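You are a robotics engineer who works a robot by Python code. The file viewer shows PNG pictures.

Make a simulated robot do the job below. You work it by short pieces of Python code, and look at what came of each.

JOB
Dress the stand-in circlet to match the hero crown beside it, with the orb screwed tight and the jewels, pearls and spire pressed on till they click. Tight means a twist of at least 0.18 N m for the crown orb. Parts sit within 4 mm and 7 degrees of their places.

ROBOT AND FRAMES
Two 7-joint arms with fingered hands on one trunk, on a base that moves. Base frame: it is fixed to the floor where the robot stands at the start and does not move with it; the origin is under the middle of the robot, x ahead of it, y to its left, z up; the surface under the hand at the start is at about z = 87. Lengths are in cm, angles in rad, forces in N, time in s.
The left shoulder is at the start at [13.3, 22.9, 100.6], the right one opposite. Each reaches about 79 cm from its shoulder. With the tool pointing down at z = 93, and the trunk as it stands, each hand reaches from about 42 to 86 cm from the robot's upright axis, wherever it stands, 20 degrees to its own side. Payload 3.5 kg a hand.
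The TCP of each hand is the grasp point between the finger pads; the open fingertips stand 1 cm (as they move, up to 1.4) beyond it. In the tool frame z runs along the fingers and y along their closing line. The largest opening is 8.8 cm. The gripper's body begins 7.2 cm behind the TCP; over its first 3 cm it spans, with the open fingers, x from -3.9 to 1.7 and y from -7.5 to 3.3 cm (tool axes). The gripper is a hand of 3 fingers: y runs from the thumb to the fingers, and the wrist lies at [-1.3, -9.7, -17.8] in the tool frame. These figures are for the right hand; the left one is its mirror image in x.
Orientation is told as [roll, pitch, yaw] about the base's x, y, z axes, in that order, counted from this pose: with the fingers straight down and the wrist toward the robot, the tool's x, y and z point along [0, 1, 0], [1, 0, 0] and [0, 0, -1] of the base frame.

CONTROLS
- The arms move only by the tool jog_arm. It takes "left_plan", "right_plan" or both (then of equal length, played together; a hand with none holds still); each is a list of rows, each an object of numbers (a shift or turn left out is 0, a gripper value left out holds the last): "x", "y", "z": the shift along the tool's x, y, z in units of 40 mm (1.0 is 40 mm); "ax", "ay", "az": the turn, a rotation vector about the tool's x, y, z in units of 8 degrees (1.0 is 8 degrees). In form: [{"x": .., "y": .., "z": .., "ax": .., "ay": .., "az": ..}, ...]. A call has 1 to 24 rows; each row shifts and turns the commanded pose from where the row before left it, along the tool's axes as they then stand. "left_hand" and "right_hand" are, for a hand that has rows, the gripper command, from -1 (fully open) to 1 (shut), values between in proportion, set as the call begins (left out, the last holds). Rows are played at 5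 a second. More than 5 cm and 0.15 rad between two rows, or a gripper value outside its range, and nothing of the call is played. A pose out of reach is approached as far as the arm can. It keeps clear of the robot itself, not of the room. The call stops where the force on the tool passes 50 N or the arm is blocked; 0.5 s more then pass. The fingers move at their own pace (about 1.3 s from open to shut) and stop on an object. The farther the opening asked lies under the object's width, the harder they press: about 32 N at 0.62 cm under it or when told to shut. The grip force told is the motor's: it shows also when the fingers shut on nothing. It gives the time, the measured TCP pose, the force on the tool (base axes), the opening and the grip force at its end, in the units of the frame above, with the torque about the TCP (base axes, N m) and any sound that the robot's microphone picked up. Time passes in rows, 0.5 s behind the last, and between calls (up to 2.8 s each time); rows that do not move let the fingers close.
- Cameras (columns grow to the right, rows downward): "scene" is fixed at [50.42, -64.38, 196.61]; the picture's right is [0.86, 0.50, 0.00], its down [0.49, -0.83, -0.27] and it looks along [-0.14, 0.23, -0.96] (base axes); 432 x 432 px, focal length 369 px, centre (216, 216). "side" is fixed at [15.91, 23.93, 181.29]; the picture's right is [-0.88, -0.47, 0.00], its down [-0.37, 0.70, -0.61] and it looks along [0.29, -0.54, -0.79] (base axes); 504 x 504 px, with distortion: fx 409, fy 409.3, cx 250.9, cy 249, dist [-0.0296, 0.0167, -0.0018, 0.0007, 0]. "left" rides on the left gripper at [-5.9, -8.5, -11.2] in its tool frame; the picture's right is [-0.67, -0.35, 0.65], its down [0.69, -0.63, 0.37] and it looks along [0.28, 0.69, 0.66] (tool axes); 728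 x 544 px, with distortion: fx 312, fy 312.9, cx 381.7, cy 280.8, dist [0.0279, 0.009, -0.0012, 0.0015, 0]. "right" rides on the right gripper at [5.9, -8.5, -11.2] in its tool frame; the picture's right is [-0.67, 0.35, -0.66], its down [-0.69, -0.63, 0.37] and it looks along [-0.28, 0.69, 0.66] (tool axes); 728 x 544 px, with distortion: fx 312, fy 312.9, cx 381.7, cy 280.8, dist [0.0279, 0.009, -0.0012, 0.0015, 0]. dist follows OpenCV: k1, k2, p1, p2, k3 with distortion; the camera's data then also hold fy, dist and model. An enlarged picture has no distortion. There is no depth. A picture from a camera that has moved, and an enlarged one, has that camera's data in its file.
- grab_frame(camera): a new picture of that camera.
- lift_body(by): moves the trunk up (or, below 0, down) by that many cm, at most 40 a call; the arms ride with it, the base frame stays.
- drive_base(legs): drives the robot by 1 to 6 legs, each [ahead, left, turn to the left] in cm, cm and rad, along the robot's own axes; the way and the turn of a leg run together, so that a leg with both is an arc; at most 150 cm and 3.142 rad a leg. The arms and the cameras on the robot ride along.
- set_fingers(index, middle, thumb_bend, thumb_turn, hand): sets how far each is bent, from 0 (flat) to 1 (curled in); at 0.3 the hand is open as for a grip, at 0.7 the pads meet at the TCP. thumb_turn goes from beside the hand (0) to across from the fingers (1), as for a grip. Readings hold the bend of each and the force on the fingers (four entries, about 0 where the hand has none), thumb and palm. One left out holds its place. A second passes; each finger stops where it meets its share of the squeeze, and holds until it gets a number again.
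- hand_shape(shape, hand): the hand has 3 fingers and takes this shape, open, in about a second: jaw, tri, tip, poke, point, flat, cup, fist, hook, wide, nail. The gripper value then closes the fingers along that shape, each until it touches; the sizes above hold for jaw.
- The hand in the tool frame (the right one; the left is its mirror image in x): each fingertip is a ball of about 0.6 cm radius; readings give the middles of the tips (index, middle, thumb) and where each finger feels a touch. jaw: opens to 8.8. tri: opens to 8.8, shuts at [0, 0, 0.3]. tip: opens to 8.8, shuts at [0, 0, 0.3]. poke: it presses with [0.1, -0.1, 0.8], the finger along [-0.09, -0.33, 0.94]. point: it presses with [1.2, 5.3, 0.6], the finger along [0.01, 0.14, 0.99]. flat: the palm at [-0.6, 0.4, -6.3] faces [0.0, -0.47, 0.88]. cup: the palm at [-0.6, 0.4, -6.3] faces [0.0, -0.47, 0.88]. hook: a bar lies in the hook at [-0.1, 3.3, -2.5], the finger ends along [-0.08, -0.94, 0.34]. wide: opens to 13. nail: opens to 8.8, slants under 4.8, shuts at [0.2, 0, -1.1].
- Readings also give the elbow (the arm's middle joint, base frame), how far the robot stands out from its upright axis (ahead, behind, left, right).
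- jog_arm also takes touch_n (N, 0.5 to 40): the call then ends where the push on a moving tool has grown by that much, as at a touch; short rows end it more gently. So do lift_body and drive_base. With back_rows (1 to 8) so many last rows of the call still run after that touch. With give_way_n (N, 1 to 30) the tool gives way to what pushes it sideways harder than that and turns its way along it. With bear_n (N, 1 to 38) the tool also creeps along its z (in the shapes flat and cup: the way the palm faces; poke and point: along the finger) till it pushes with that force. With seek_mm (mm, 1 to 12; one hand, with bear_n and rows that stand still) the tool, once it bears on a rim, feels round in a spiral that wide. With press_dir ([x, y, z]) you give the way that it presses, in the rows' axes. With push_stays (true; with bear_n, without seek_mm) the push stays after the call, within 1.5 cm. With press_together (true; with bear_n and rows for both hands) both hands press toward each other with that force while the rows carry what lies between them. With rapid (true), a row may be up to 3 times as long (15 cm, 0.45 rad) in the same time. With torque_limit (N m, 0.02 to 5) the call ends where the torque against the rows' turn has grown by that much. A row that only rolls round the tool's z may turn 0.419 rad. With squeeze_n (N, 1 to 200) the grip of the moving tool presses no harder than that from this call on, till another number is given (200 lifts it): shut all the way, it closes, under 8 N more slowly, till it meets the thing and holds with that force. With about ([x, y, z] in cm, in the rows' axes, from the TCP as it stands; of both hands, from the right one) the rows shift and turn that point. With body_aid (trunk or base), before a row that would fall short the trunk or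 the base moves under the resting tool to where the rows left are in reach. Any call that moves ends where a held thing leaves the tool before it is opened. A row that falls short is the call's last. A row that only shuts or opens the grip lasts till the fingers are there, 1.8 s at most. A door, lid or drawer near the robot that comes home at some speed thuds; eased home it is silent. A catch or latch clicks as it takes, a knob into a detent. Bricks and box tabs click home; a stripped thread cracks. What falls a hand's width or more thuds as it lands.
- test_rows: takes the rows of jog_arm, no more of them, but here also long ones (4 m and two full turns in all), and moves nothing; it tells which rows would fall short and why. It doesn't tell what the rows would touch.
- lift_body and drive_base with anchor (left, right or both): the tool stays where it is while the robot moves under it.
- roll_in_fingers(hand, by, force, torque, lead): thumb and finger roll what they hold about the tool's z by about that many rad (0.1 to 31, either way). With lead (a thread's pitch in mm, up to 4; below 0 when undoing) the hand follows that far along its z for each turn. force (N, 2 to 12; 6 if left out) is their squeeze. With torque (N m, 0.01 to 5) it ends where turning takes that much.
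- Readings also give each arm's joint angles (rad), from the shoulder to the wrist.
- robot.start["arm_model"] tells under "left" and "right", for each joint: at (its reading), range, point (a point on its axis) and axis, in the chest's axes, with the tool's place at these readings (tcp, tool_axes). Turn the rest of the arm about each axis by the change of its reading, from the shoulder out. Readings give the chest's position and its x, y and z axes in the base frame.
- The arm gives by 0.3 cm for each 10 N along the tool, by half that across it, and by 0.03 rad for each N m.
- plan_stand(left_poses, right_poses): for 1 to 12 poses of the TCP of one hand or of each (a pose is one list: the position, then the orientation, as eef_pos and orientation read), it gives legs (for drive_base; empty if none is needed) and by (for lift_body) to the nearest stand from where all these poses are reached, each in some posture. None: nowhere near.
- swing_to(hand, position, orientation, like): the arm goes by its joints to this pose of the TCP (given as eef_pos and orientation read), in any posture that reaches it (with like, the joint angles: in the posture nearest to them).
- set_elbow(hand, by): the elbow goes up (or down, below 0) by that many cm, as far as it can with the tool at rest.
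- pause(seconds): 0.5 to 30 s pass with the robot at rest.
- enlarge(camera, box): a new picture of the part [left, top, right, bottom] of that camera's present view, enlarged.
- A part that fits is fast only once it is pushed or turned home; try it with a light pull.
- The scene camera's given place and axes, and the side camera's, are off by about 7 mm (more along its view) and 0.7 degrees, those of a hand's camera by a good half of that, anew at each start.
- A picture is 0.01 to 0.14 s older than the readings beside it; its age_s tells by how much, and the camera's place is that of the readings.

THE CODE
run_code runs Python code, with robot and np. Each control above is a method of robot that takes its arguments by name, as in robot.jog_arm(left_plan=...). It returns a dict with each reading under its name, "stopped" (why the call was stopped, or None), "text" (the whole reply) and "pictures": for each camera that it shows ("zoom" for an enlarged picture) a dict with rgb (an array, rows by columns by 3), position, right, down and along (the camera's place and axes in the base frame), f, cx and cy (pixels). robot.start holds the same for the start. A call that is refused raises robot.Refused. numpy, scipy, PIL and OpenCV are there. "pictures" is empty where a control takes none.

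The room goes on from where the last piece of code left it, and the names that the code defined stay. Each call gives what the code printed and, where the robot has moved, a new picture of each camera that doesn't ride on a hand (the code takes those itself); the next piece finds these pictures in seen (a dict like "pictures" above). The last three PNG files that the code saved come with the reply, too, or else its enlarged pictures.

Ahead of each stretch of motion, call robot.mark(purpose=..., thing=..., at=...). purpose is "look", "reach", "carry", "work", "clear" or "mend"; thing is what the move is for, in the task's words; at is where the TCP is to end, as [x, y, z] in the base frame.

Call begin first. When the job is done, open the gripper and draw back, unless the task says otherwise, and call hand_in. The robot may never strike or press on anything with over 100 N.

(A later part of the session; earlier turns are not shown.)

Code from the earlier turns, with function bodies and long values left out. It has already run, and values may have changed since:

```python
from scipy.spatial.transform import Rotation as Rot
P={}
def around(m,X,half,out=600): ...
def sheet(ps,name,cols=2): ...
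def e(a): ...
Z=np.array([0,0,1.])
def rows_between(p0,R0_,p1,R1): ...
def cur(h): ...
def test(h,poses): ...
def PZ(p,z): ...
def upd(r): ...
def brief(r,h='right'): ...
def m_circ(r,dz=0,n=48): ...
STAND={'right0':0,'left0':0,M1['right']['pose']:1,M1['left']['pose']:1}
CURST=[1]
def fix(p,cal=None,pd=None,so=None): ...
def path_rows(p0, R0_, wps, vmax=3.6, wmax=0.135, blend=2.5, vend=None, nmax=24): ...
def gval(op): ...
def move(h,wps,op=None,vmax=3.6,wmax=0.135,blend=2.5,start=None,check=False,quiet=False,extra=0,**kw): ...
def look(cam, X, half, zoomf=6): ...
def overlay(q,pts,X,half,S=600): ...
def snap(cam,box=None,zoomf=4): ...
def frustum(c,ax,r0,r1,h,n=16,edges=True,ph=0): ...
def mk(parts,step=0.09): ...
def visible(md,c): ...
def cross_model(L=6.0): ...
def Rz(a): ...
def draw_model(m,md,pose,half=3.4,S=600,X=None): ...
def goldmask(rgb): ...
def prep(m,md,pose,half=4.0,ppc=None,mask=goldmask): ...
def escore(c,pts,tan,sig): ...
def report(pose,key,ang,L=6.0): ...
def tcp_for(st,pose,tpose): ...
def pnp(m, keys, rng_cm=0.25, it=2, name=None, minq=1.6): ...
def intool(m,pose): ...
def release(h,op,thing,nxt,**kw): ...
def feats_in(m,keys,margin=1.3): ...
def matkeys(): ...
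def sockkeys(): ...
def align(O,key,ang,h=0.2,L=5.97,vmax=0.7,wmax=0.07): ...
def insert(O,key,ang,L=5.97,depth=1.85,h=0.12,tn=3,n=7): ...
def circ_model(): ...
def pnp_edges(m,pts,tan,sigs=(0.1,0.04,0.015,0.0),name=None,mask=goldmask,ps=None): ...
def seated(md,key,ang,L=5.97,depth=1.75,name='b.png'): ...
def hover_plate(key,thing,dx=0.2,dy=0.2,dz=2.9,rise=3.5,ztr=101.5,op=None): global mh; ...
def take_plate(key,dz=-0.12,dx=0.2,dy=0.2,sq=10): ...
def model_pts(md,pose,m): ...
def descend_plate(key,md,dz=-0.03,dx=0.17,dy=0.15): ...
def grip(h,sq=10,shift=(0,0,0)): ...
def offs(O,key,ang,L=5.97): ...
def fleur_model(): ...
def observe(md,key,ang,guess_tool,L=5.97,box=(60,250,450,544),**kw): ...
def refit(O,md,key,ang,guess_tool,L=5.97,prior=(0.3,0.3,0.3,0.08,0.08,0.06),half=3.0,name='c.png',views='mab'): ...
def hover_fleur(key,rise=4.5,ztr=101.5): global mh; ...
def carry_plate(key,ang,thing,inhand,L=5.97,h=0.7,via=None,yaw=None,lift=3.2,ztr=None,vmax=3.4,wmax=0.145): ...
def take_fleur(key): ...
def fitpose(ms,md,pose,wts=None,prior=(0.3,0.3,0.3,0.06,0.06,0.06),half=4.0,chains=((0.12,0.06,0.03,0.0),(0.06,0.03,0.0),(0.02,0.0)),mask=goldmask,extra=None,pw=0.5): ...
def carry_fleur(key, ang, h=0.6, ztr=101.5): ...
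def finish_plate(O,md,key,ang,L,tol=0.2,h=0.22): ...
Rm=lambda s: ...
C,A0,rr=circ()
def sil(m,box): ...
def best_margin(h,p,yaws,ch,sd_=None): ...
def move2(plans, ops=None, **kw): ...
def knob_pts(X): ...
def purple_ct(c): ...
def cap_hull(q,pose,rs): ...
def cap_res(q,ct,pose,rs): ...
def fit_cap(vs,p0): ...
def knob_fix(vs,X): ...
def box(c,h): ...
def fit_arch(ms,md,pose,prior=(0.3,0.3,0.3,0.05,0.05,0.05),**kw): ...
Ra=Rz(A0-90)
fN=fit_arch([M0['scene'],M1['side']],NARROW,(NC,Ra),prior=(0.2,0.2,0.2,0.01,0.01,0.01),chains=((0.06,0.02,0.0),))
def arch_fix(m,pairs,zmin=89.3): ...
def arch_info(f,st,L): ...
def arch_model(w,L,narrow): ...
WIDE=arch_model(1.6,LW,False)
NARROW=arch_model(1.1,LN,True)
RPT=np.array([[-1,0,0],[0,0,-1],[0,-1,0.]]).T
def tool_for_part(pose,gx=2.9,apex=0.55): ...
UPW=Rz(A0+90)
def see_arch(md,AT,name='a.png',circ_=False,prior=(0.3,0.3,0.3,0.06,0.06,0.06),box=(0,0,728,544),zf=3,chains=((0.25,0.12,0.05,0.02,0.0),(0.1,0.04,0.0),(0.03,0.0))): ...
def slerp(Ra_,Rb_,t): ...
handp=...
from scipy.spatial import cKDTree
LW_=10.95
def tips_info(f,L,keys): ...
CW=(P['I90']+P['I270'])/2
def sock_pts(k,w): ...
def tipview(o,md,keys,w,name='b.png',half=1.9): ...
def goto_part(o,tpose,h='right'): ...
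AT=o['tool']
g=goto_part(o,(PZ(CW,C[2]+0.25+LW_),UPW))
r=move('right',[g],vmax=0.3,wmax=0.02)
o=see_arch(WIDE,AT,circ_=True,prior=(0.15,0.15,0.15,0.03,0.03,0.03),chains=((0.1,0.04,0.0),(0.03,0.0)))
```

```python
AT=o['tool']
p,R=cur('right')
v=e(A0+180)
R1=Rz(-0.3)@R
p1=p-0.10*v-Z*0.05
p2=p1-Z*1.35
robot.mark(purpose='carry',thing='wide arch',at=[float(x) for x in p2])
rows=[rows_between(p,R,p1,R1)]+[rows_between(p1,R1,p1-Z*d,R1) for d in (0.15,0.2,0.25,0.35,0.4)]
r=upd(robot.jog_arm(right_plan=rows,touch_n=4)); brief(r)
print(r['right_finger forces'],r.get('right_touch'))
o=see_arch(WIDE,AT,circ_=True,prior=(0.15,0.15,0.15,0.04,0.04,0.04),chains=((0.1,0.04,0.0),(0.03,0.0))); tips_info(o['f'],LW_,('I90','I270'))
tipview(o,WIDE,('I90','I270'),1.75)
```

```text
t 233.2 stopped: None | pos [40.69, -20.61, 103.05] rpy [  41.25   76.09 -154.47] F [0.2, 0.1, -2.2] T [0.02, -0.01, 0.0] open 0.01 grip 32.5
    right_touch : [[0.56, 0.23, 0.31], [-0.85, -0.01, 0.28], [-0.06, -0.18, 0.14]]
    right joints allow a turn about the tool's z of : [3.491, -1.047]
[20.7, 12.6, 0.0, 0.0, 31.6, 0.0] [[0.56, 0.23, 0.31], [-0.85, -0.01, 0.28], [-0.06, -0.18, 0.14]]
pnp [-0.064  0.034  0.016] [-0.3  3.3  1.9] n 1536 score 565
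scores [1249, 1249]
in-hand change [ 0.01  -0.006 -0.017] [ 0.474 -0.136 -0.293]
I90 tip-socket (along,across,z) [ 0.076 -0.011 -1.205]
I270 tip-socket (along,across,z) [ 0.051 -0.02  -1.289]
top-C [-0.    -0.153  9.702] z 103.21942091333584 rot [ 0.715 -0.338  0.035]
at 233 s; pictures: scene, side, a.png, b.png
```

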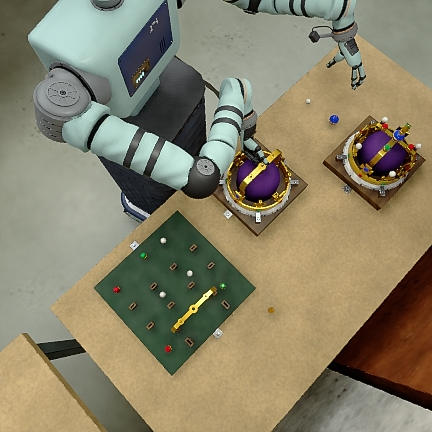

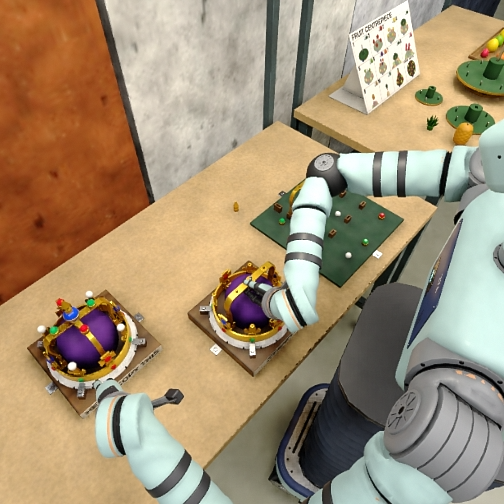

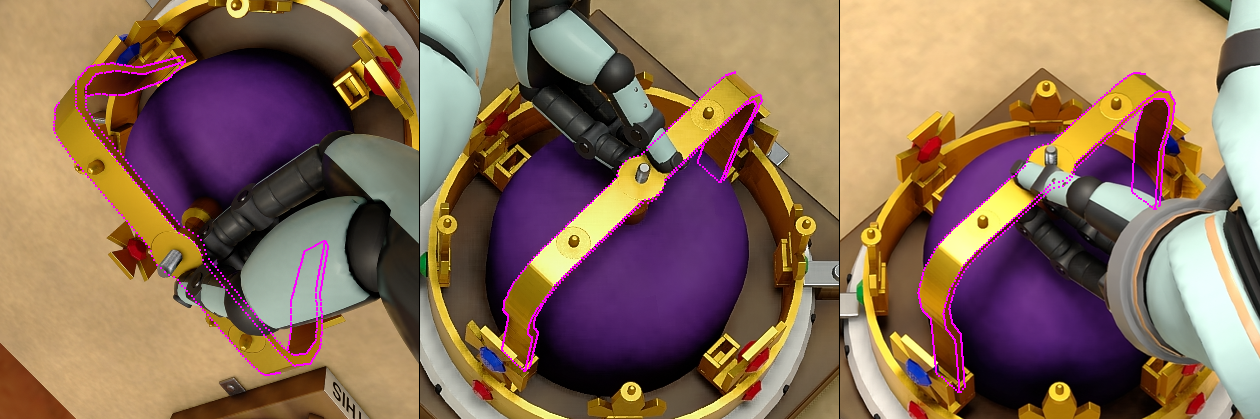

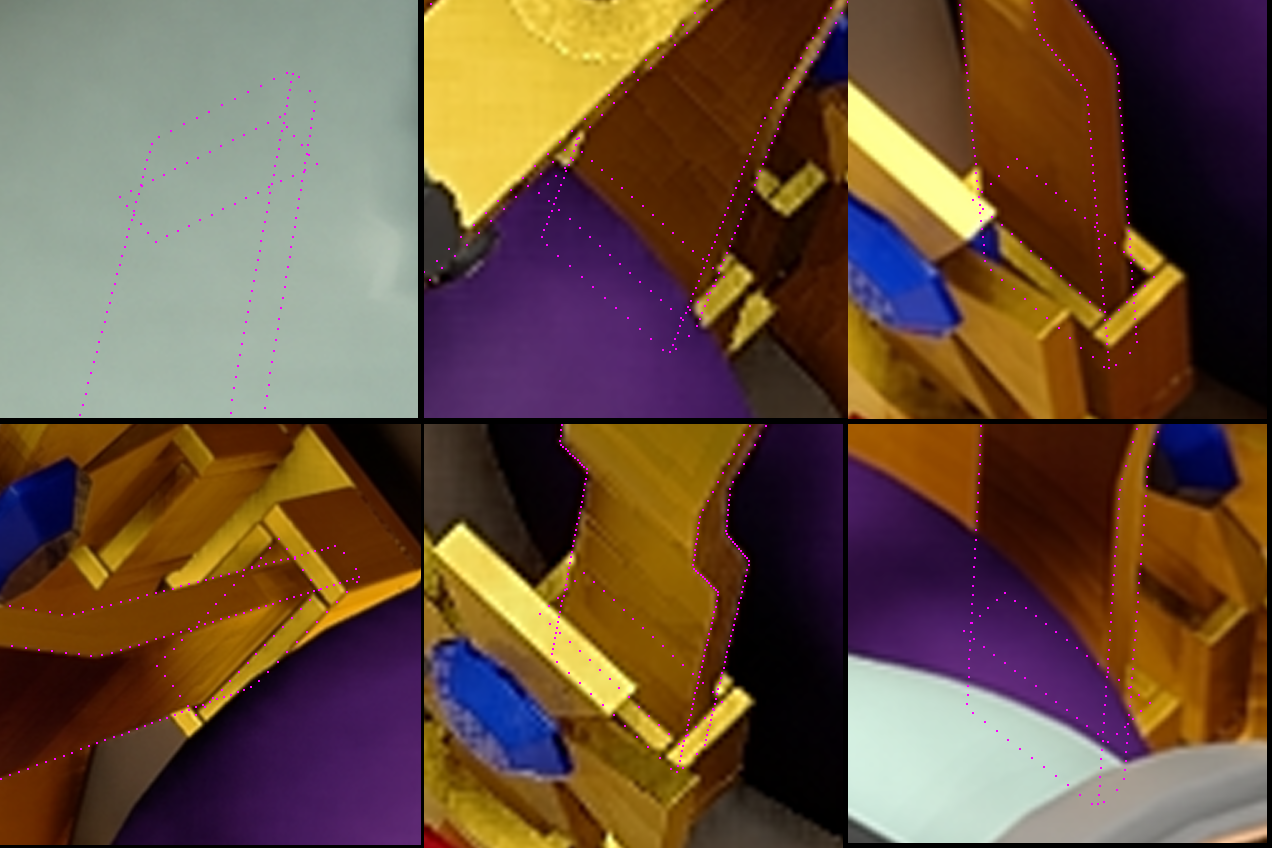

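```python
p,R=cur('right'); u=e(A0)
robot.mark(purpose='clear',thing='wide arch',at=[float(x) for x in p-4*u+Z*0.6])
r=upd(robot.jog_arm(right_plan=[{'x':0.0}],right_hand=gval(1.15))); brief(r); print(r['right_finger forces'],r.get('right_touch'),r['right_fingertips'])
r=move('right',[(p-2.2*u,R),(p-4*u+Z*0.6,R)],vmax=0.8,blend=0.8,touch_n=5)
m=snap('right',[0,0,728,544],3); STAND.setdefault(m['pose'],CURST[0]); pnp_edges(m,*circ_model(),ps=(0.1,0.002))
X=PZ(C,97); a=look('scene',X,11,6); b=look('side',X,11,6)
fW=fit_arch([m,a,b],WIDE,(PZ(CW,102.5),UPW),prior=(0.3,0.3,0.3,0.05,0.05,0.05),chains=((0.25,0.12,0.05,0.02,0.0),(0.1,0.04,0.0)))
tips_info(fW,LW_,('I90','I270'))
sheet([draw_model(v,WIDE,fW,10,420) for v in (m,a,b)],'a.png',3)
```

```text
t 234.5 stopped: None | pos [40.67, -20.6, 103.1] rpy [  41.48   76.09 -154.24] F [0.9, 0.4, -0.2] T [0.01, 0.01, -0.01] open 1.37 grip 0.0
    left_mean force : [0.13, -0.2, 0.13]
    right_mean force : [0.04, -0.05, -0.98]
    right joints allow a turn about the tool's z of : [3.491, -1.047]
[0.2, 0.1, 0.1, 0.0, 0.1, 0.1] None [[0.48, 1.43, 0.34], [-0.94, 1.28, 0.36], [0.01, -1.13, 0.3]]
t 236.6 stopped: None | pos [36.8, -19.58, 103.58] rpy [  41.54   76.03 -154.35] F [0.4, -0.4, 0.0] T [0.02, 0.02, 0.0] open 1.06 grip 0.1
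    right joints allow a turn about the tool's z of : [3.491, -0.873]
   rows 7 err [-0.022  0.012 -0.07 ] deg [-0.09  0.02 -0.16] q [1.426, 0.119, -1.658, 1.822, 1.716, -2.407, -0.002] tips [[0.52, 1.05, 0.4], [-0.9, 1.18, 0.26], [0.01, -1.13, 0.3]]
pnp [0.014 0.023 0.064] [-4.9  4.2  1.1] n 1536 score 493
scores [1361, 1361]
I90 tip-socket (along,across,z) [-0.056  0.025 -1.762]
I270 tip-socket (along,across,z) [-0.081  0.011 -1.698]
top-C [-0.02   0.117  9.22 ] z 102.73710525890311 rot [-0.52   0.252  0.056]
at 237 s; pictures: scene, side, a.png
```

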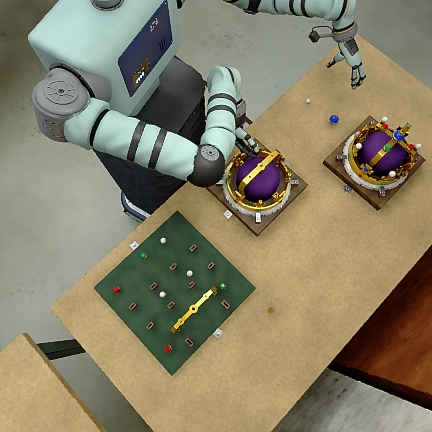

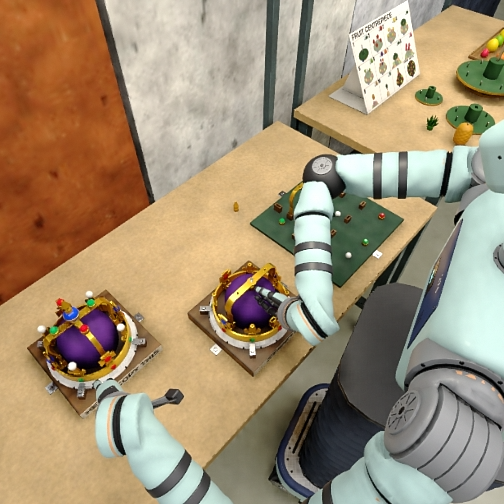

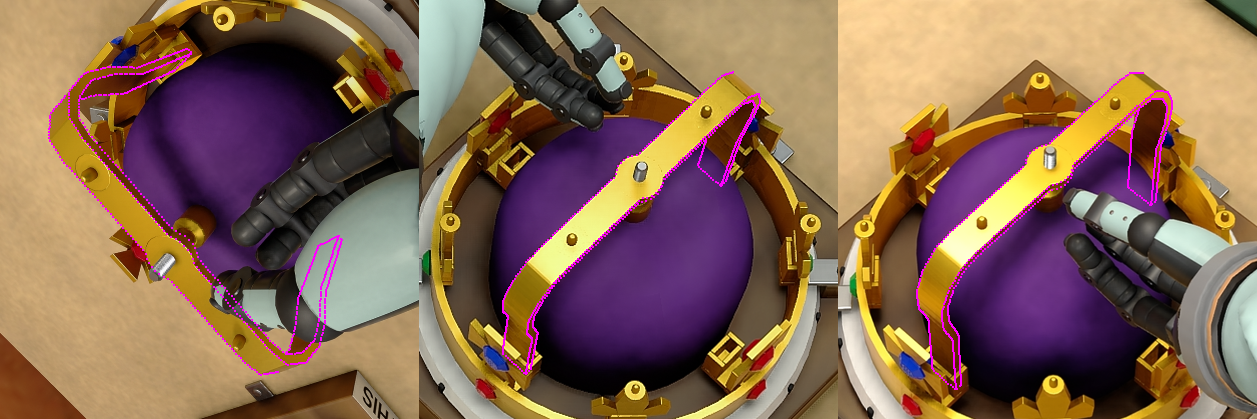

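```python
CH=np.array([69.0,4.6,C[2]])
X=PZ(CH,97); ha=look('scene',X,12,6); hb=look('side',X,12,6)
cp,ct=circ_model()
print([k for k in P.keys()])
sheet([around(ha,X,11,700),around(hb,X,11,700)],'a.png',2)
```

```text
['bN', 'bE', 'bS', 'bW', 'iNE_oNW', 'iNE_oSE', 'iNE_iSE', 'iNE_iNW', 'iSW_iNW', 'iSW_iSE', 'iSW_oSE', 'iSW_oNW', 'iNW_oNE', 'iNW_iNE', 'iNW_iSW', 'iNW_oSW', 'iSE_iNE', 'iSE_oNE', 'iSE_oSW', 'iSE_iSW', 'cS', 'cE', 'tNE', 'hpW', 'hpS', 'hbW', 'htSW', 'hpN', 'hpE', 'hsp', 'orbpin', 'hjSW', 'hjNW', 'pA', 'pB', 'pC', 'F1', 'F2', 'F3', 'F4', 'G1', 'G2', 'R1', 'R2', 'nNE', 'nSW', 'nH', 'wSW', 'wS', 'knob', 'spire', 'mN', 'mE', 'I0', 'I90', 'I180', 'I270', 'S0', 'S45', 'S90', 'S135', 'S180', 'S225', 'S270', 'S315', 'pD', 'D1', 'D2', 'D3', 'D4', 'XR1', 'XR2', 'XB1', 'XB2', 'knob2', 'G2b']
at 237 s; pictures: a.png
```

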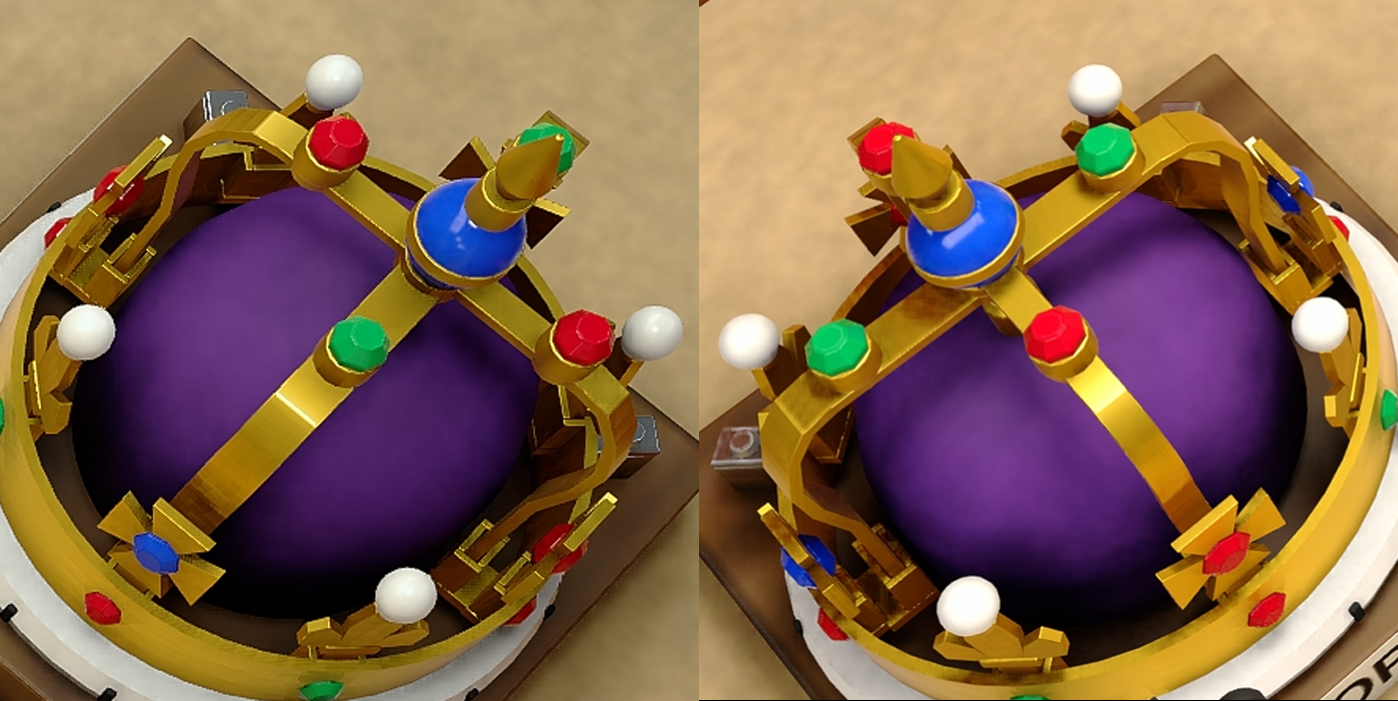

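```python
def fit_rim(ms,c0):
    pts=[];tan=[]
    for r_ in (9.06,9.45):
        p_,t_=m_circ(r_,0,400); pts.append(p_);tan.append(t_)
    md=dict(parts=[],pts=np.concatenate(pts),tan=np.concatenate(tan))
    return fitpose(ms,md,(c0,np.eye(3)),prior=(0.5,0.5,0.5,0.002,0.002,0.001),half=11.5,chains=((0.15,0.06,0.03,0.0),(0.06,0.03,0.0))),md
fr,mdr=fit_rim([ha,hb],CH); print('hero rim',fr[0])
fr2,_=fit_rim([a,b],C); print('stand-in rim',fr2[0])
hW=fit_arch([ha,hb],WIDE,(PZ(fr[0],102.5),UPW),prior=(0.3,0.3,0.3,0.03,0.03,0.05),chains=((0.25,0.12,0.05,0.02,0.0),(0.1,0.04,0.0)))
hN=fit_arch([ha,hb],NARROW,(PZ(fr[0],102.9),Rz(A0)),prior=(0.3,0.3,0.3,0.03,0.03,0.05),chains=((0.25,0.12,0.05,0.02,0.0),(0.1,0.04,0.0)))
fW2=fit_arch([a,b],WIDE,fW,prior=(0.3,0.3,0.3,0.03,0.03,0.05),chains=((0.1,0.04,0.0),))
print('hero wide',hW[0]-fr[0],np.degrees(Rot.from_matrix(UPW.T@hW[1]).as_rotvec()))
print('hero narrow',hN[0]-fr[0],np.degrees(Rot.from_matrix(Rz(A0).T@hN[1]).as_rotvec()))
print('stand-in wide',fW2[0]-fr2[0],np.degrees(Rot.from_matrix(UPW.T@fW2[1]).as_rotvec()))
sheet([draw_model(v,md,ff,10.5,600) for md,ff in((WIDE,hW),(mdr,fr)) for v in (ha,hb)],'a.png',2)
```

```text
scores [1131, 1131]
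hero rim [69.033  4.612 93.559]
scores [1242, 1242]
stand-in rim [ 40.316 -21.905  93.578]
scores [947, 942]
scores [773, 771]
scores [1016]
hero wide [-0.025  0.021  9.2  ] [ 0.017  0.015 -0.011]
hero narrow [-0.032  0.014  9.568] [ 0.245 -0.081  0.057]
stand-in wide [-0.114 -0.032  9.171] [-0.63   0.083  0.038]
at 237 s; pictures: a.png
```

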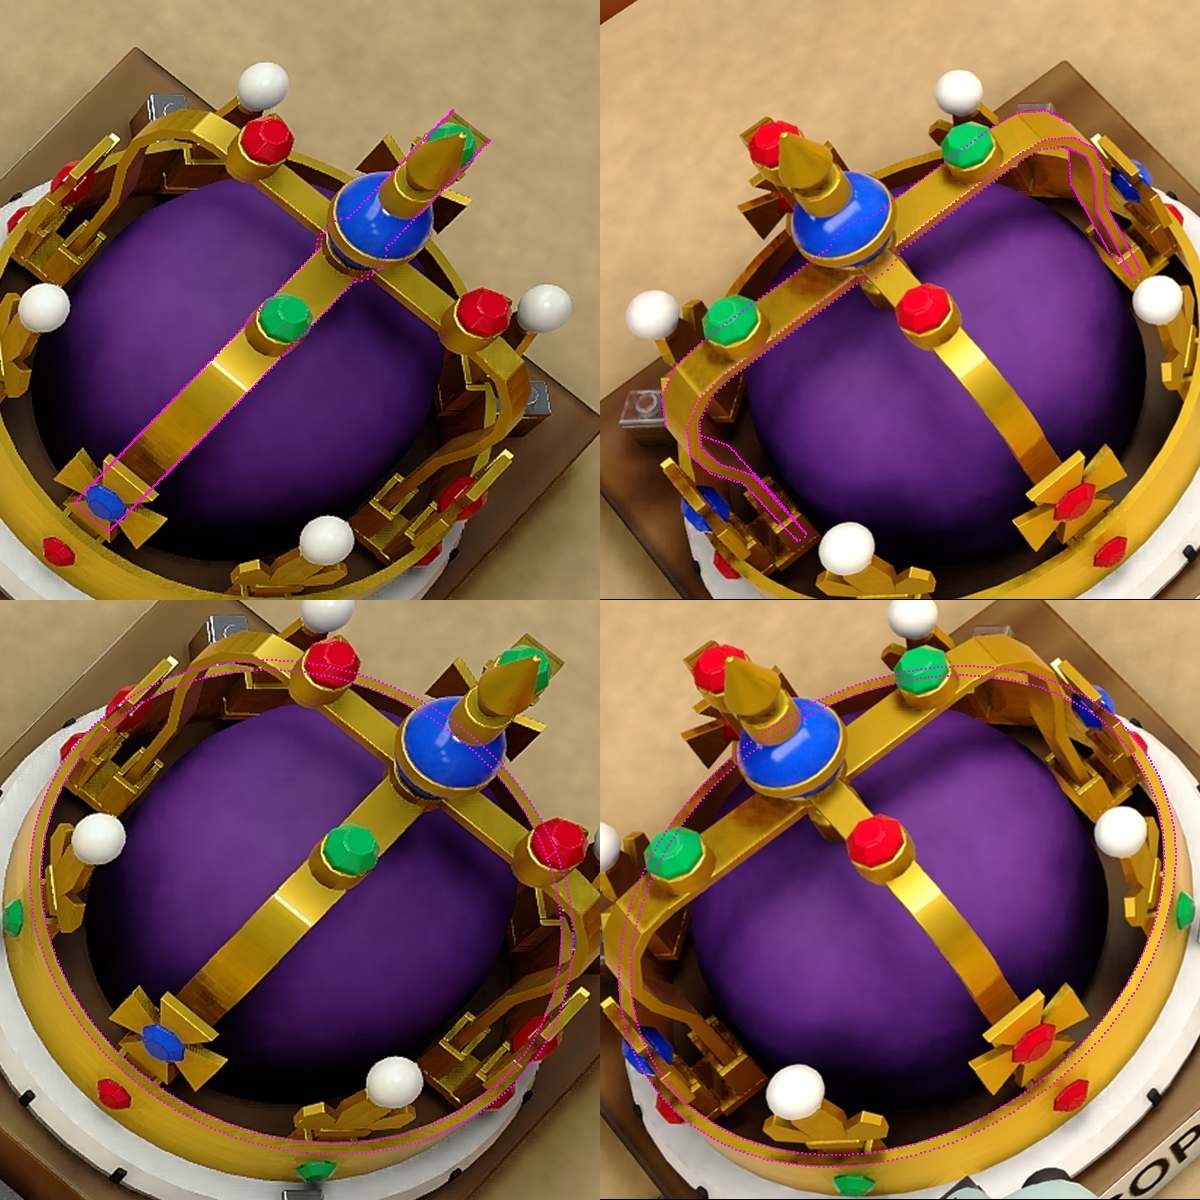

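```python
LN_=11.37
X=fN[0]-Z*5.5; a=look('scene',X,11,6); b=look('side',X,11,6)
fN2=fit_arch([a,b],NARROW,(fN[0],fN[1]@Rz(180)),prior=(0.3,0.3,0.3,0.03,0.03,0.05),chains=((0.25,0.12,0.05,0.02,0.0),(0.1,0.04,0.0)))
print(fN2[0]-fN[0],np.degrees(Rot.from_matrix(UPW.T@fN2[1]).as_rotvec()),np.degrees(Rot.from_matrix(Ra.T@fN[1]).as_rotvec()))
sheet([draw_model(v,NARROW,fN2,10.5,500) for v in (a,b)],'a.png',2)
def tool_n(pose,gx=3.0,yaw=10,pitch=6,apex=0.35):
    p,R=pose; Rt=R@Rz(-yaw)@Rot.from_euler('x',pitch,degrees=True).as_matrix()@RPT
    return p+R@np.array([gx,0,-0.2])-Rt@np.array([-0.2,-0.12,apex]),Rt
N1=tool_n(fN2); UPN=Rz(A0+180); CN=(P['I0']+P['I180'])/2
N2=tool_n((PZ(CN,103.12),UPN)); print(N1,N2, UPN.T@N2[1][:,2])
print([j['range'] for j in robot.start['arm_model']['right']['joints']] if 'joints' in robot.start['arm_model']['right'] else robot.start['arm_model']['right'])
p,R=cur('right'); pre=N1[0]-3.5*N1[1][:,2]
print(test('right',[(p+Z*2.5-2*e(A0),R),(pre,N1[1]),N1,(N1[0]+Z*12,N1[1]),(N2[0]+Z*12,N2[1]),N2,(N2[0]-4*N2[1][:,2],N2[1])]))
```

```text
scores [732, 733]
[0.006 0.011 0.031] [ 0.125 -0.208 -0.035] [-0.141  0.042  0.024]
(array([ 44.019, -61.224,  98.072]), array([[-0.419, -0.096,  0.903],
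       [-0.908,  0.048, -0.416],
       [-0.003, -0.994, -0.107]])) (array([ 37.459, -21.56 , 102.837]), array([[ 0.908, -0.044,  0.416],
       [-0.419, -0.095,  0.903],
       [ 0.   , -0.995, -0.105]])) [-0.173 -0.979 -0.105]
{'at': [-0.26616, 1.80223, 1.71845, 1.78687, 2.83249, -2.54696, 1.50325], 'range': [[-1.15192, 2.96706], [-0.40143, 2.56563], [-2.56563, 2.56563], [0.03491, 2.51327], [-2.86234, 2.86234], [-2.86234, 2.86234], [-3.00197, 3.00197]], 'point': [[3.6, -17.12, 0.05], [3.07, -23.84, 0.13], [2.9, -32.62, 2.24], [2.81, -52.45, 9.94], [3.89, -51.1, 19.38], [6.14, -42.69, 36.76], [10.82, -42.7, 33.88]], 'axis': [[-0.0017, -0.9548, 0.2972], [-0.9656, 0.0788, 0.2477], [-0.0195, -0.9722, 0.2332], [-0.9933, 0.0455, 0.1066], [0.1158, 0.4326, 0.8941], [0.8787, -0.0584, 0.4739], [0.8517, -0.0024, -0.524]], 'slides': [False, False, False, False, False, False, False], 'tcp': [21.65, -41.47, 23.73], 'tool_axes': [[0.0013, 1.0, -0.0025], [0.9311, -0.0003, 0.3648], [0.3648, -0.0028, -0.9311]]}
{'stopped': None, 'text': 'every row is in reach\nright fingertips at the last pose, as now bent (base frame): [[36.4, -25.1, 102.1], [35.1, -24.6, 102.0], [36.0, -24.8, 104.4]]', 'every row is in reach': '', 'right fingertips at the last pose, as now bent (base frame)': [[36.4, -25.1, 102.1], [35.1, -24.6, 102.0], [36.0, -24.8, 104.4]], 'pictures': {}}
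at 237 s; pictures: scene, side, a.png
```

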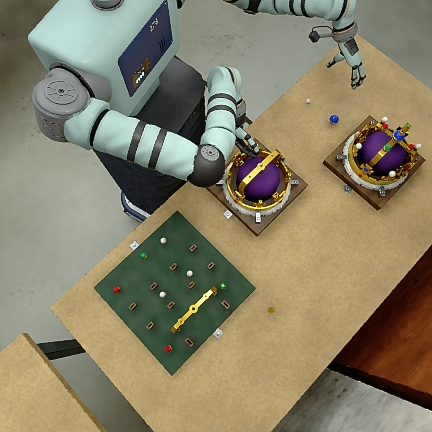

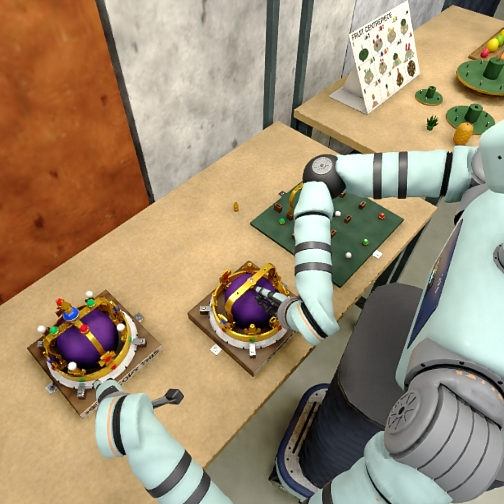

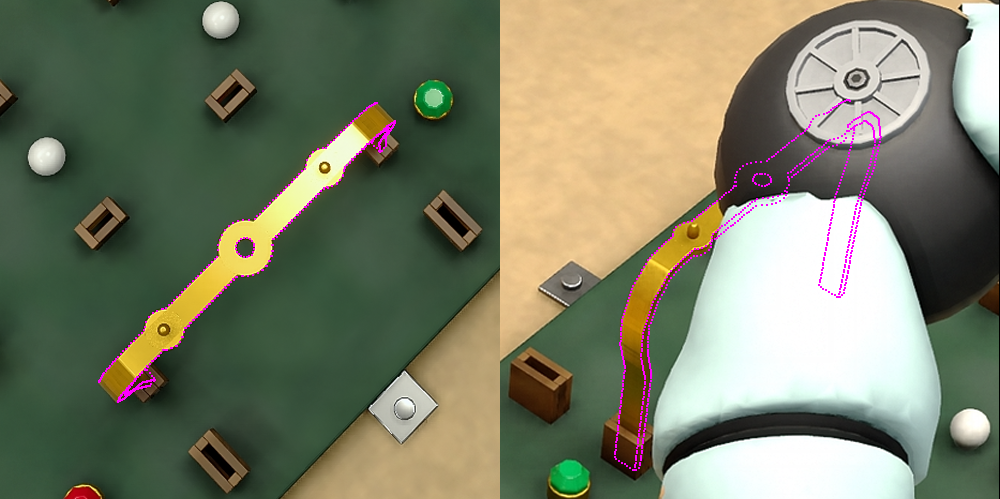

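```python
p,R=cur('right'); pre=N1[0]-2.8*N1[1][:,2]
robot.mark(purpose='reach',thing='narrow arch',at=[float(x) for x in N1[0]])
r=move('right',[(p+Z*2.5-1.5*e(A0)-4*e(A0+90),R),(pre-2.0*N1[1][:,2]+Z*4+12*e(A0+90),N1[1]),(pre,N1[1])],op=2.2,vmax=3.6,blend=4,check=True)
m=snap('right',[0,0,728,544],3); STAND.setdefault(m['pose'],CURST[0])
X=fN[0]-Z*5.5; a=look('scene',X,11,6); b=look('side',X,11,6)
fN2=fit_arch([m,a,b],NARROW,fN2,prior=(0.3,0.3,0.3,0.03,0.03,0.05),chains=((0.25,0.12,0.05,0.02,0.0),(0.1,0.04,0.0)))
print(fN2[0]-fN[0],np.degrees(Rot.from_matrix(UPW.T@fN2[1]).as_rotvec()))
st=arch_fix(m,[(NARROW,fN2)]); print('TCP in part',fN2[1].T@(st[0]-fN2[0]),st[0]-cur('right')[0])
sheet([draw_model(v,NARROW,fN2,10.5,500) for v in (m,a,b)],'a.png',3)
```

```text
t 240.9 stopped: None | pos [41.46, -60.06, 98.07] rpy [ -2.41  83.71 152.75] F [0.2, 0.8, -0.6] T [0.0, -0.04, -0.01] open 2.07 grip 0.1
    right joints allow a turn about the tool's z of : [3.316, -1.92]
   rows 15 err [-0.031 -0.003 -0.303] deg [ 0.13  0.08 -0.07] q [1.096, 1.316, -1.902, 2.14, 0.485, -1.391, -0.524] tips [[0.48, 1.6, 0.44], [-0.95, 1.71, 0.29], [-0.01, -1.7, 0.33]]
scores [1207, 1207]
[ 0.001 -0.016  0.122] [-0.201  0.024 -0.005]
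pnp [-0.154  0.083  0.043] [ 0.9 -2.6  0.1] n 624 score 315
TCP in part [ 3.432  3.306 -0.276] [-0.122  0.098  0.076]
at 241 s; pictures: scene, side, a.png
```

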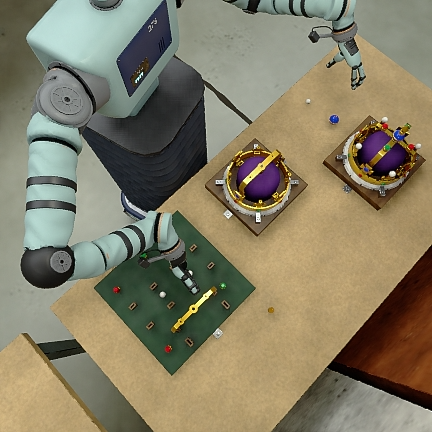

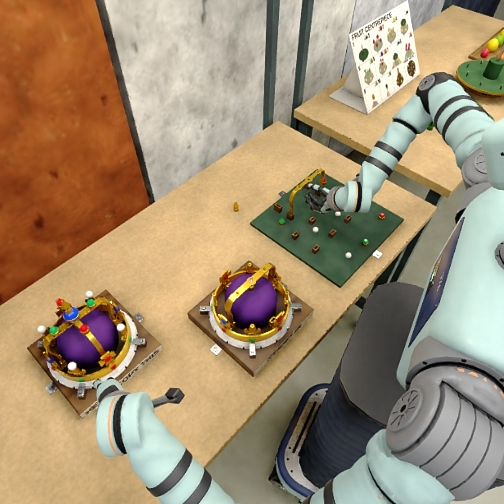

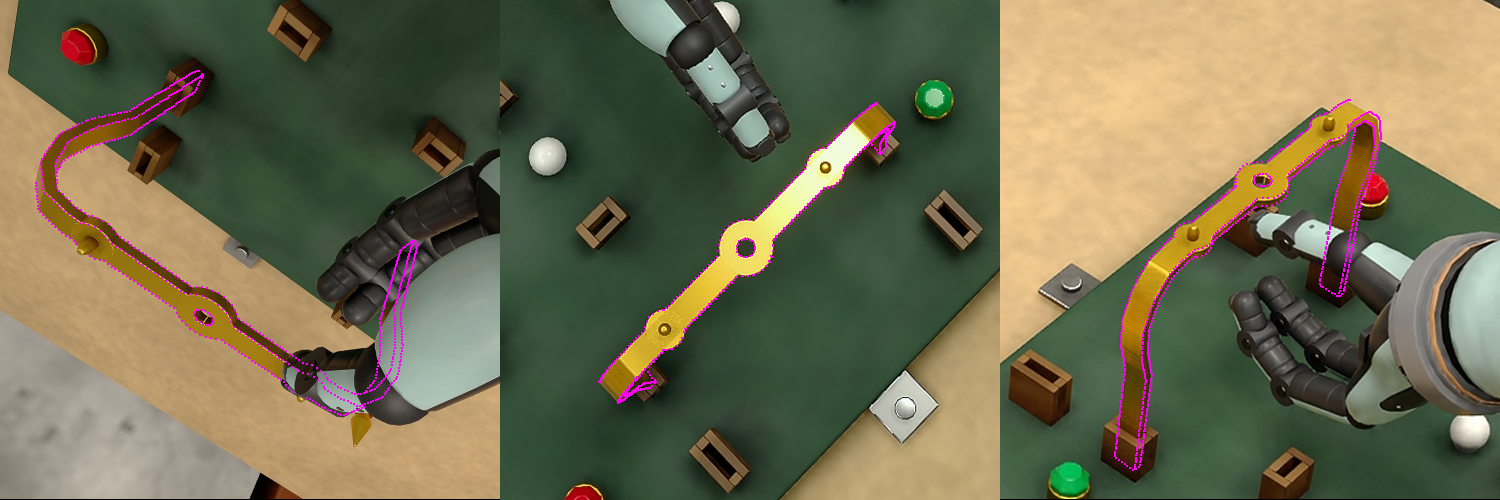

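```python
N1=tool_n(fN2,apex=0.5); p,R=cur('right'); tgt=N1[0]+(p-st[0])
r=move('right',[(tgt,R)],vmax=1.1)
m=snap('right',[0,0,728,544],3); STAND.setdefault(m['pose'],CURST[0])
st=arch_fix(m,[(NARROW,fN2)]); print('TCP in part',fN2[1].T@(st[0]-fN2[0]),'want',fN2[1].T@(N1[0]-fN2[0]),st[0]-cur('right')[0])
X=fN2[0]+fN2[1]@np.array([2.8,0,0])
a=look('scene',X,3.5,6); b=look('side',X,3.5,6)
tips=np.array(r['right_fingertips']); tp=(tips+[0,0,0.25])@st[1].T+st[0]; print((tp-fN2[0])@fN2[1])
def ring(c,rad,q):
    n=c-q['position']; n/=np.linalg.norm(n); u=np.cross(n,[0.3,0.5,0.8]); u/=np.linalg.norm(u); v=np.cross(n,u)
    return np.array([c+rad*(u*np.cos(t)+v*np.sin(t)) for t in np.linspace(0,6.28,50)])
sheet([overlay(fix(v),np.vstack([ring(c,0.6,fix(v)) for c in tp]),X,3,500)[0] for v in (m,a,b)],'a.png',3)
```

```text
t 242.0 stopped: None | pos [44.08, -61.22, 98.03] rpy [ -2.75  83.77 152.29] F [-0.4, -0.4, 0.0] T [-0.01, -0.02, 0.02] open 2.07 grip 0.0
    right joints allow a turn about the tool's z of : [3.316, -2.094]
   rows 4 err [ 0.08   0.067 -0.059] deg [ 0.01 -0.07 -0.12] q [1.126, 1.311, -1.894, 2.051, 0.49, -1.285, -0.593] tips [[0.48, 1.6, 0.44], [-0.95, 1.71, 0.29], [-0.01, -1.7, 0.33]]
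pnp [-0.145  0.049  0.099] [-0.6 -1.6  1.7] n 626 score 299
TCP in part [ 2.883  0.49  -0.198] want [ 2.892  0.537 -0.267] [-0.16   0.011  0.204]
[[ 2.33   0.075 -1.868]
 [ 3.767 -0.018 -1.953]
 [ 2.749 -0.266  1.426]]
at 242 s; pictures: scene, side, a.png
```

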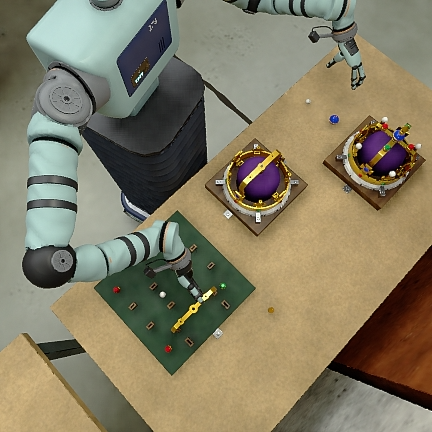

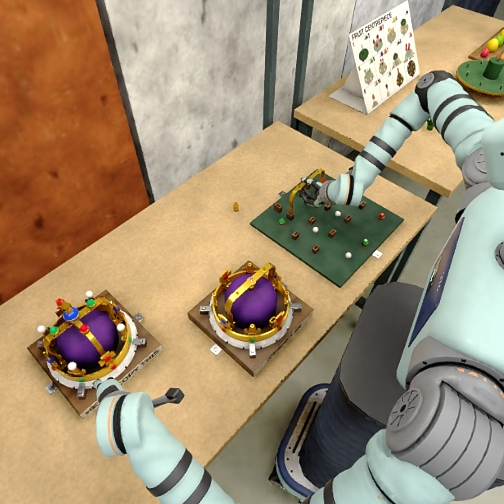

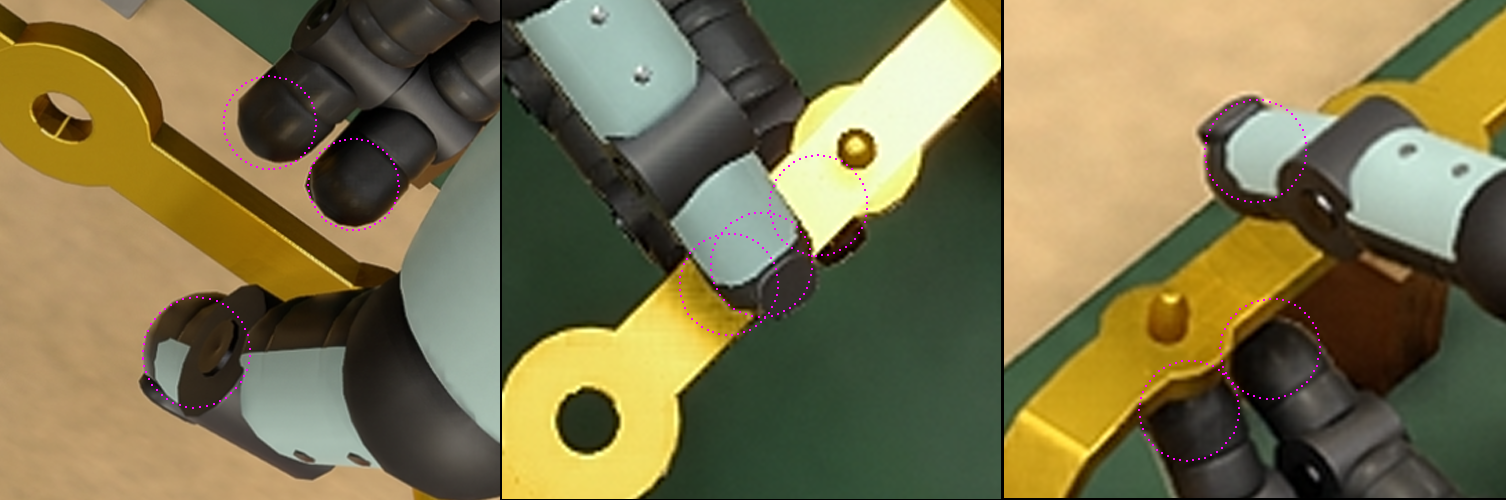

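```python
r=grip('right',sq=200)
ATN=(st[1].T@(fN2[0]-st[0]),st[1].T@fN2[1])
o=see_arch(NARROW,ATN,prior=(0.2,0.2,0.2,0.04,0.04,0.04),chains=((0.1,0.04,0.0),(0.03,0.0)))
ATN=o['tool']; print('TCP in part',o['f'][1].T@(o['st'][0]-o['f'][0]), 'moved',o['f'][0]-fN2[0],np.degrees(Rot.from_matrix(fN2[1].T@o['f'][1]).as_rotvec()))
```

```text
grip: F [-0.02, 0.25, 0.05] [0.5, -0.4, 0.0] open 0.0 grip 31.9 ff [15.8, 6.4, 0.0, 0.0, 22.7, 0.0] touch [[0.38, 0.2, 0.44], [-0.79, 0.25, 0.3], [0.07, -0.27, 0.28]] tips [[0.39, 0.39, 0.37], [-0.8, 0.55, 0.31], [0.04, -0.58, 0.24]] None
scores [995, 995]
in-hand change [-0.104 -0.07  -0.197] [ 0.385 -0.019  0.107]
TCP in part [ 2.749  0.316 -0.294] moved [0.063 0.016 0.13 ] [ 0.527 -0.06   0.161]
at 243 s; pictures: scene, side, a.png
```

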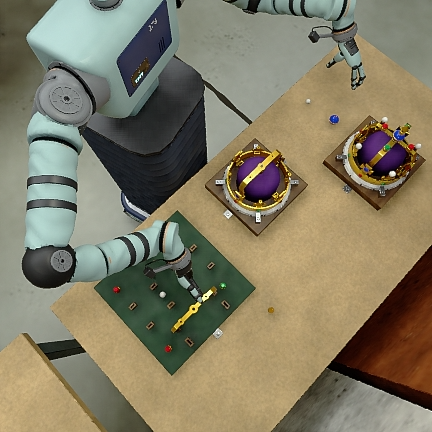

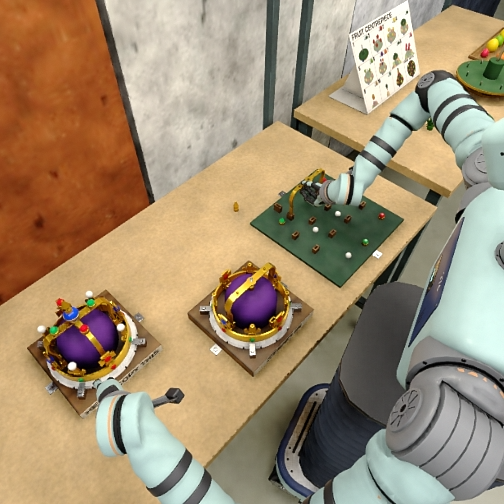

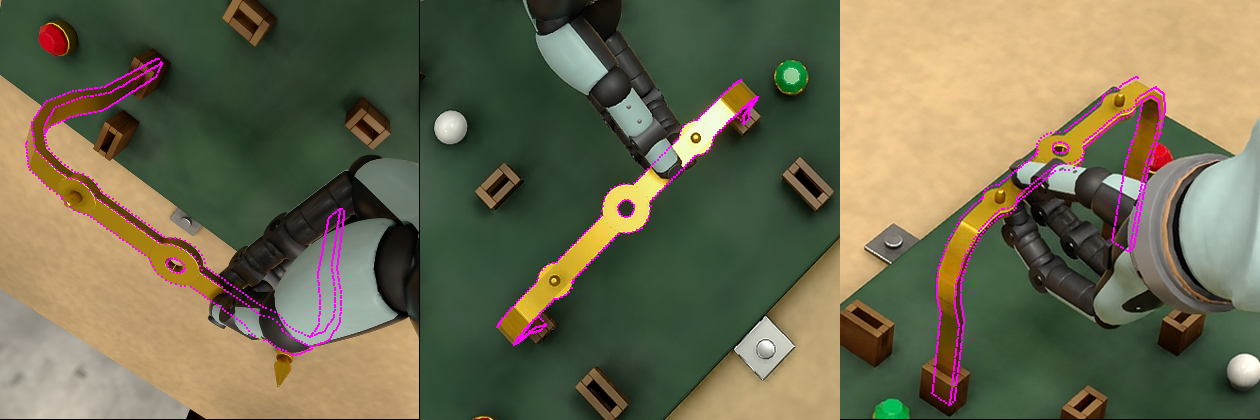

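```python
ATN=(st[1].T@(fN2[0]-st[0]),st[1].T@fN2[1]); ATN=((ATN[0]+o['tool'][0])/2,o['tool'][1])
p,R=cur('right')
def tool_at(pose,AT): Rt=pose[1]@AT[1].T; return pose[0]-Rt@AT[0],Rt
gT=tool_at((PZ(CN,99.6+LN_),UPN),ATN)
gM=(gT[0]-17*e(A0+90)+Z*1.0,slerp(R,gT[1],0.9))
wps=[(p+Z*4,R),(p+Z*11+3*e(A0+90),slerp(R,gT[1],0.12)),gM,gT]
rows1,poses1=path_rows(p,R,[(p+Z*2.4,R)],0.9)
rows0=[rows_between(p,R,p+Z*d,R) for d in (0.4,0.7,1.0)]
rows,poses=path_rows(p+Z*2.1,R,wps,3.6,0.135,3)
obs=np.vstack([WIDE['pts']@fW[1].T+fW[0],[fW[0]+Z*1.2], np.array([C+9*e(a)*1+Z*z for a in range(0,360,5) for z in (0,2,4.6)])]); T_=cKDTree(obs)
print(len(rows),[(round(float(T_.query((NARROW['pts']@ATN[1].T+ATN[0])@RR.T+pp)[0].min()),1),round(float(T_.query(handp@RR.T+pp)[0].min()),1)) for pp,RR in poses])
allr=rows0+rows; t=robot.test_rows(right_plan=allr[:24])['text']; print(t)
if len(allr)<=24 and 'every row' in t:
    robot.mark(purpose='carry',thing='narrow arch',at=[float(x) for x in gT[0]])
    r=upd(robot.jog_arm(right_plan=allr)); brief(r); print(r['right_finger forces'],r['right_fingertips'])
    o=see_arch(NARROW,ATN,circ_=True,prior=(0.3,0.3,0.3,0.12,0.12,0.12)); tips_info(o['f'],LN_,('I0','I180'))
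```

```text
19 [(25.7, 22.8), (24.9, 23.8), (23.9, 24.2), (22.1, 24.3), (19.9, 23.3), (17.6, 21.9), (15.5, 20.6), (13.7, 19.4), (12.1, 18.3), (10.8, 17.3), (9.7, 16.4), (9.1, 15.6), (8.1, 14.6), (5.9, 12.5), (3.4, 9.6), (1.9, 7.0), (1.8, 5.3), (2.1, 4.9), (2.2, 4.8)]
every row is in reach
right fingertips at the last pose, as now bent (base frame): [[38.0, -21.5, 110.2], [36.8, -21.0, 110.1], [37.5, -21.3, 111.2]]
t 249.6 stopped: None | pos [37.38, -21.47, 110.26] rpy [  -4.07   83.94 -118.95] F [-1.0, 0.6, -1.8] T [0.01, 0.05, 0.06] open 0.0 grip 32.0
    right_touch : [[0.49, 0.12, 0.38], [-0.98, 0.17, 0.17], [-0.11, -0.21, 0.28]]
    right joints allow a turn about the tool's z of : [6.283, -4.189]
[22.2, 10.4, 0.0, 0.1, 31.4, 0.0] [[0.49, 0.33, 0.39], [-0.97, 0.51, 0.26], [-0.06, -0.49, 0.2]]
pnp [-0.007 -0.205 -0.031] [-1.2 -0.2  0.8] n 1536 score 942
scores [1394, 1394, 1394]
in-hand change [-0.143  0.093  0.148] [-2.457  0.302  0.563]
I180 tip-socket (along,across,z) [-0.273  0.337  5.546]
I0 tip-socket (along,across,z) [-0.262  0.518  5.594]
top-C [-0.3   -0.052 16.93 ] z 110.4470495867771 rot [-2.42   0.181  0.753]
at 250 s; pictures: scene, side, a.png
```

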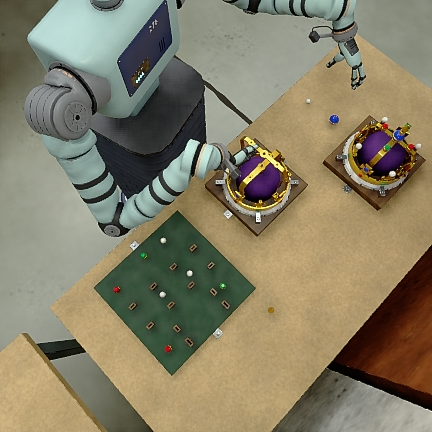

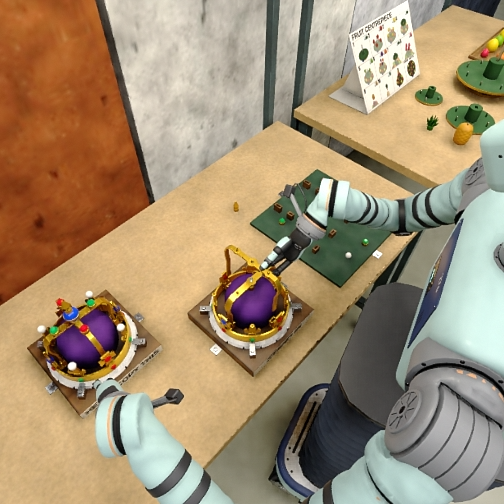

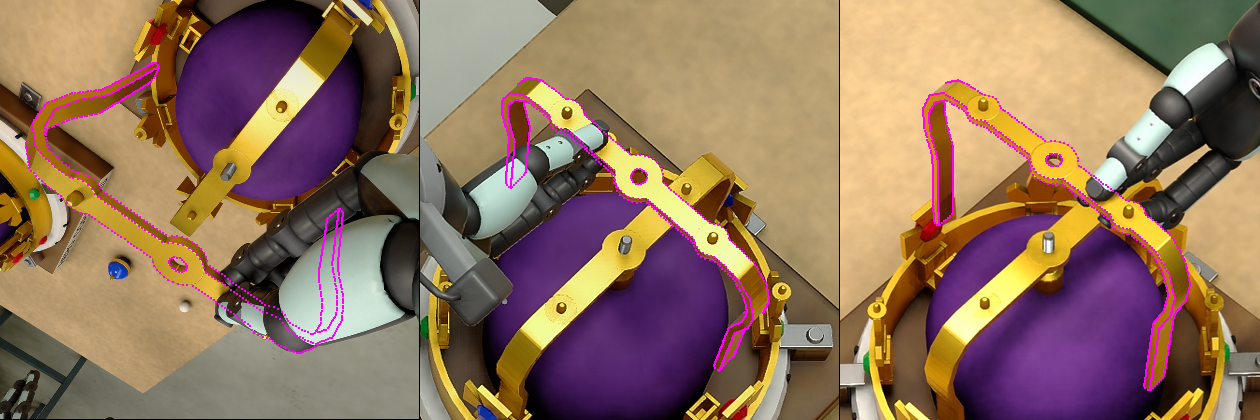

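```python
ATN=o['tool']
g1=goto_part(o,(PZ(CN,C[2]+4.0+LN_),UPN)); g=goto_part(o,(PZ(CN,C[2]+0.45+LN_),UPN))
robot.mark(purpose='carry',thing='narrow arch',at=[float(x) for x in g[0]-Z*2.2])
r=move('right',[g1,g],vmax=1.2,wmax=0.04,blend=0.6)
o=see_arch(NARROW,ATN,circ_=True,prior=(0.15,0.15,0.15,0.04,0.04,0.04),chains=((0.1,0.04,0.0),(0.03,0.0))); tips_info(o['f'],LN_,('I0','I180'))
print('stud top - hole',Rz(A0).T@(fW[0]+fW[1][:,2]*1.17-o['f'][0]))
tipview(o,NARROW,('I0','I180'),1.25)
```

```text
t 251.3 stopped: None | pos [37.75, -21.64, 105.53] rpy [  -0.34   81.59 -116.2 ] F [-0.5, 0.6, -0.6] T [-0.01, 0.02, -0.03] open 0.0 grip 32.3
    right_touch : [[0.49, 0.17, 0.31], [-0.98, 0.18, 0.15], [-0.03, -0.18, 0.18]]
    right joints allow a turn about the tool's z of : [6.283, -4.189]
   rows 7 err [ 0.066 -0.176  0.348] deg [-0.01 -0.12 -0.19] q [0.298, 0.394, -0.539, 2.201, 1.234, -1.656, -2.82] tips [[0.49, 0.33, 0.39], [-0.97, 0.51, 0.26], [-0.06, -0.49, 0.2]]
pnp [-0.056 -0.178 -0.015] [-0.8  0.3  1.7] n 1536 score 673
scores [1389, 1389]
in-hand change [0.02  0.    0.002] [-0.255 -0.289  0.204]
I180 tip-socket (along,across,z) [0.09  0.016 0.748]
I0 tip-socket (along,across,z) [0.102 0.004 0.724]
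top-C [ 0.115 -0.05  12.106] z 105.62368756936871 rot [-0.308 -0.091 -0.019]
stud top - hole [-0.242  0.035 -1.717]
at 251 s; pictures: scene, side, a.png, b.png
```

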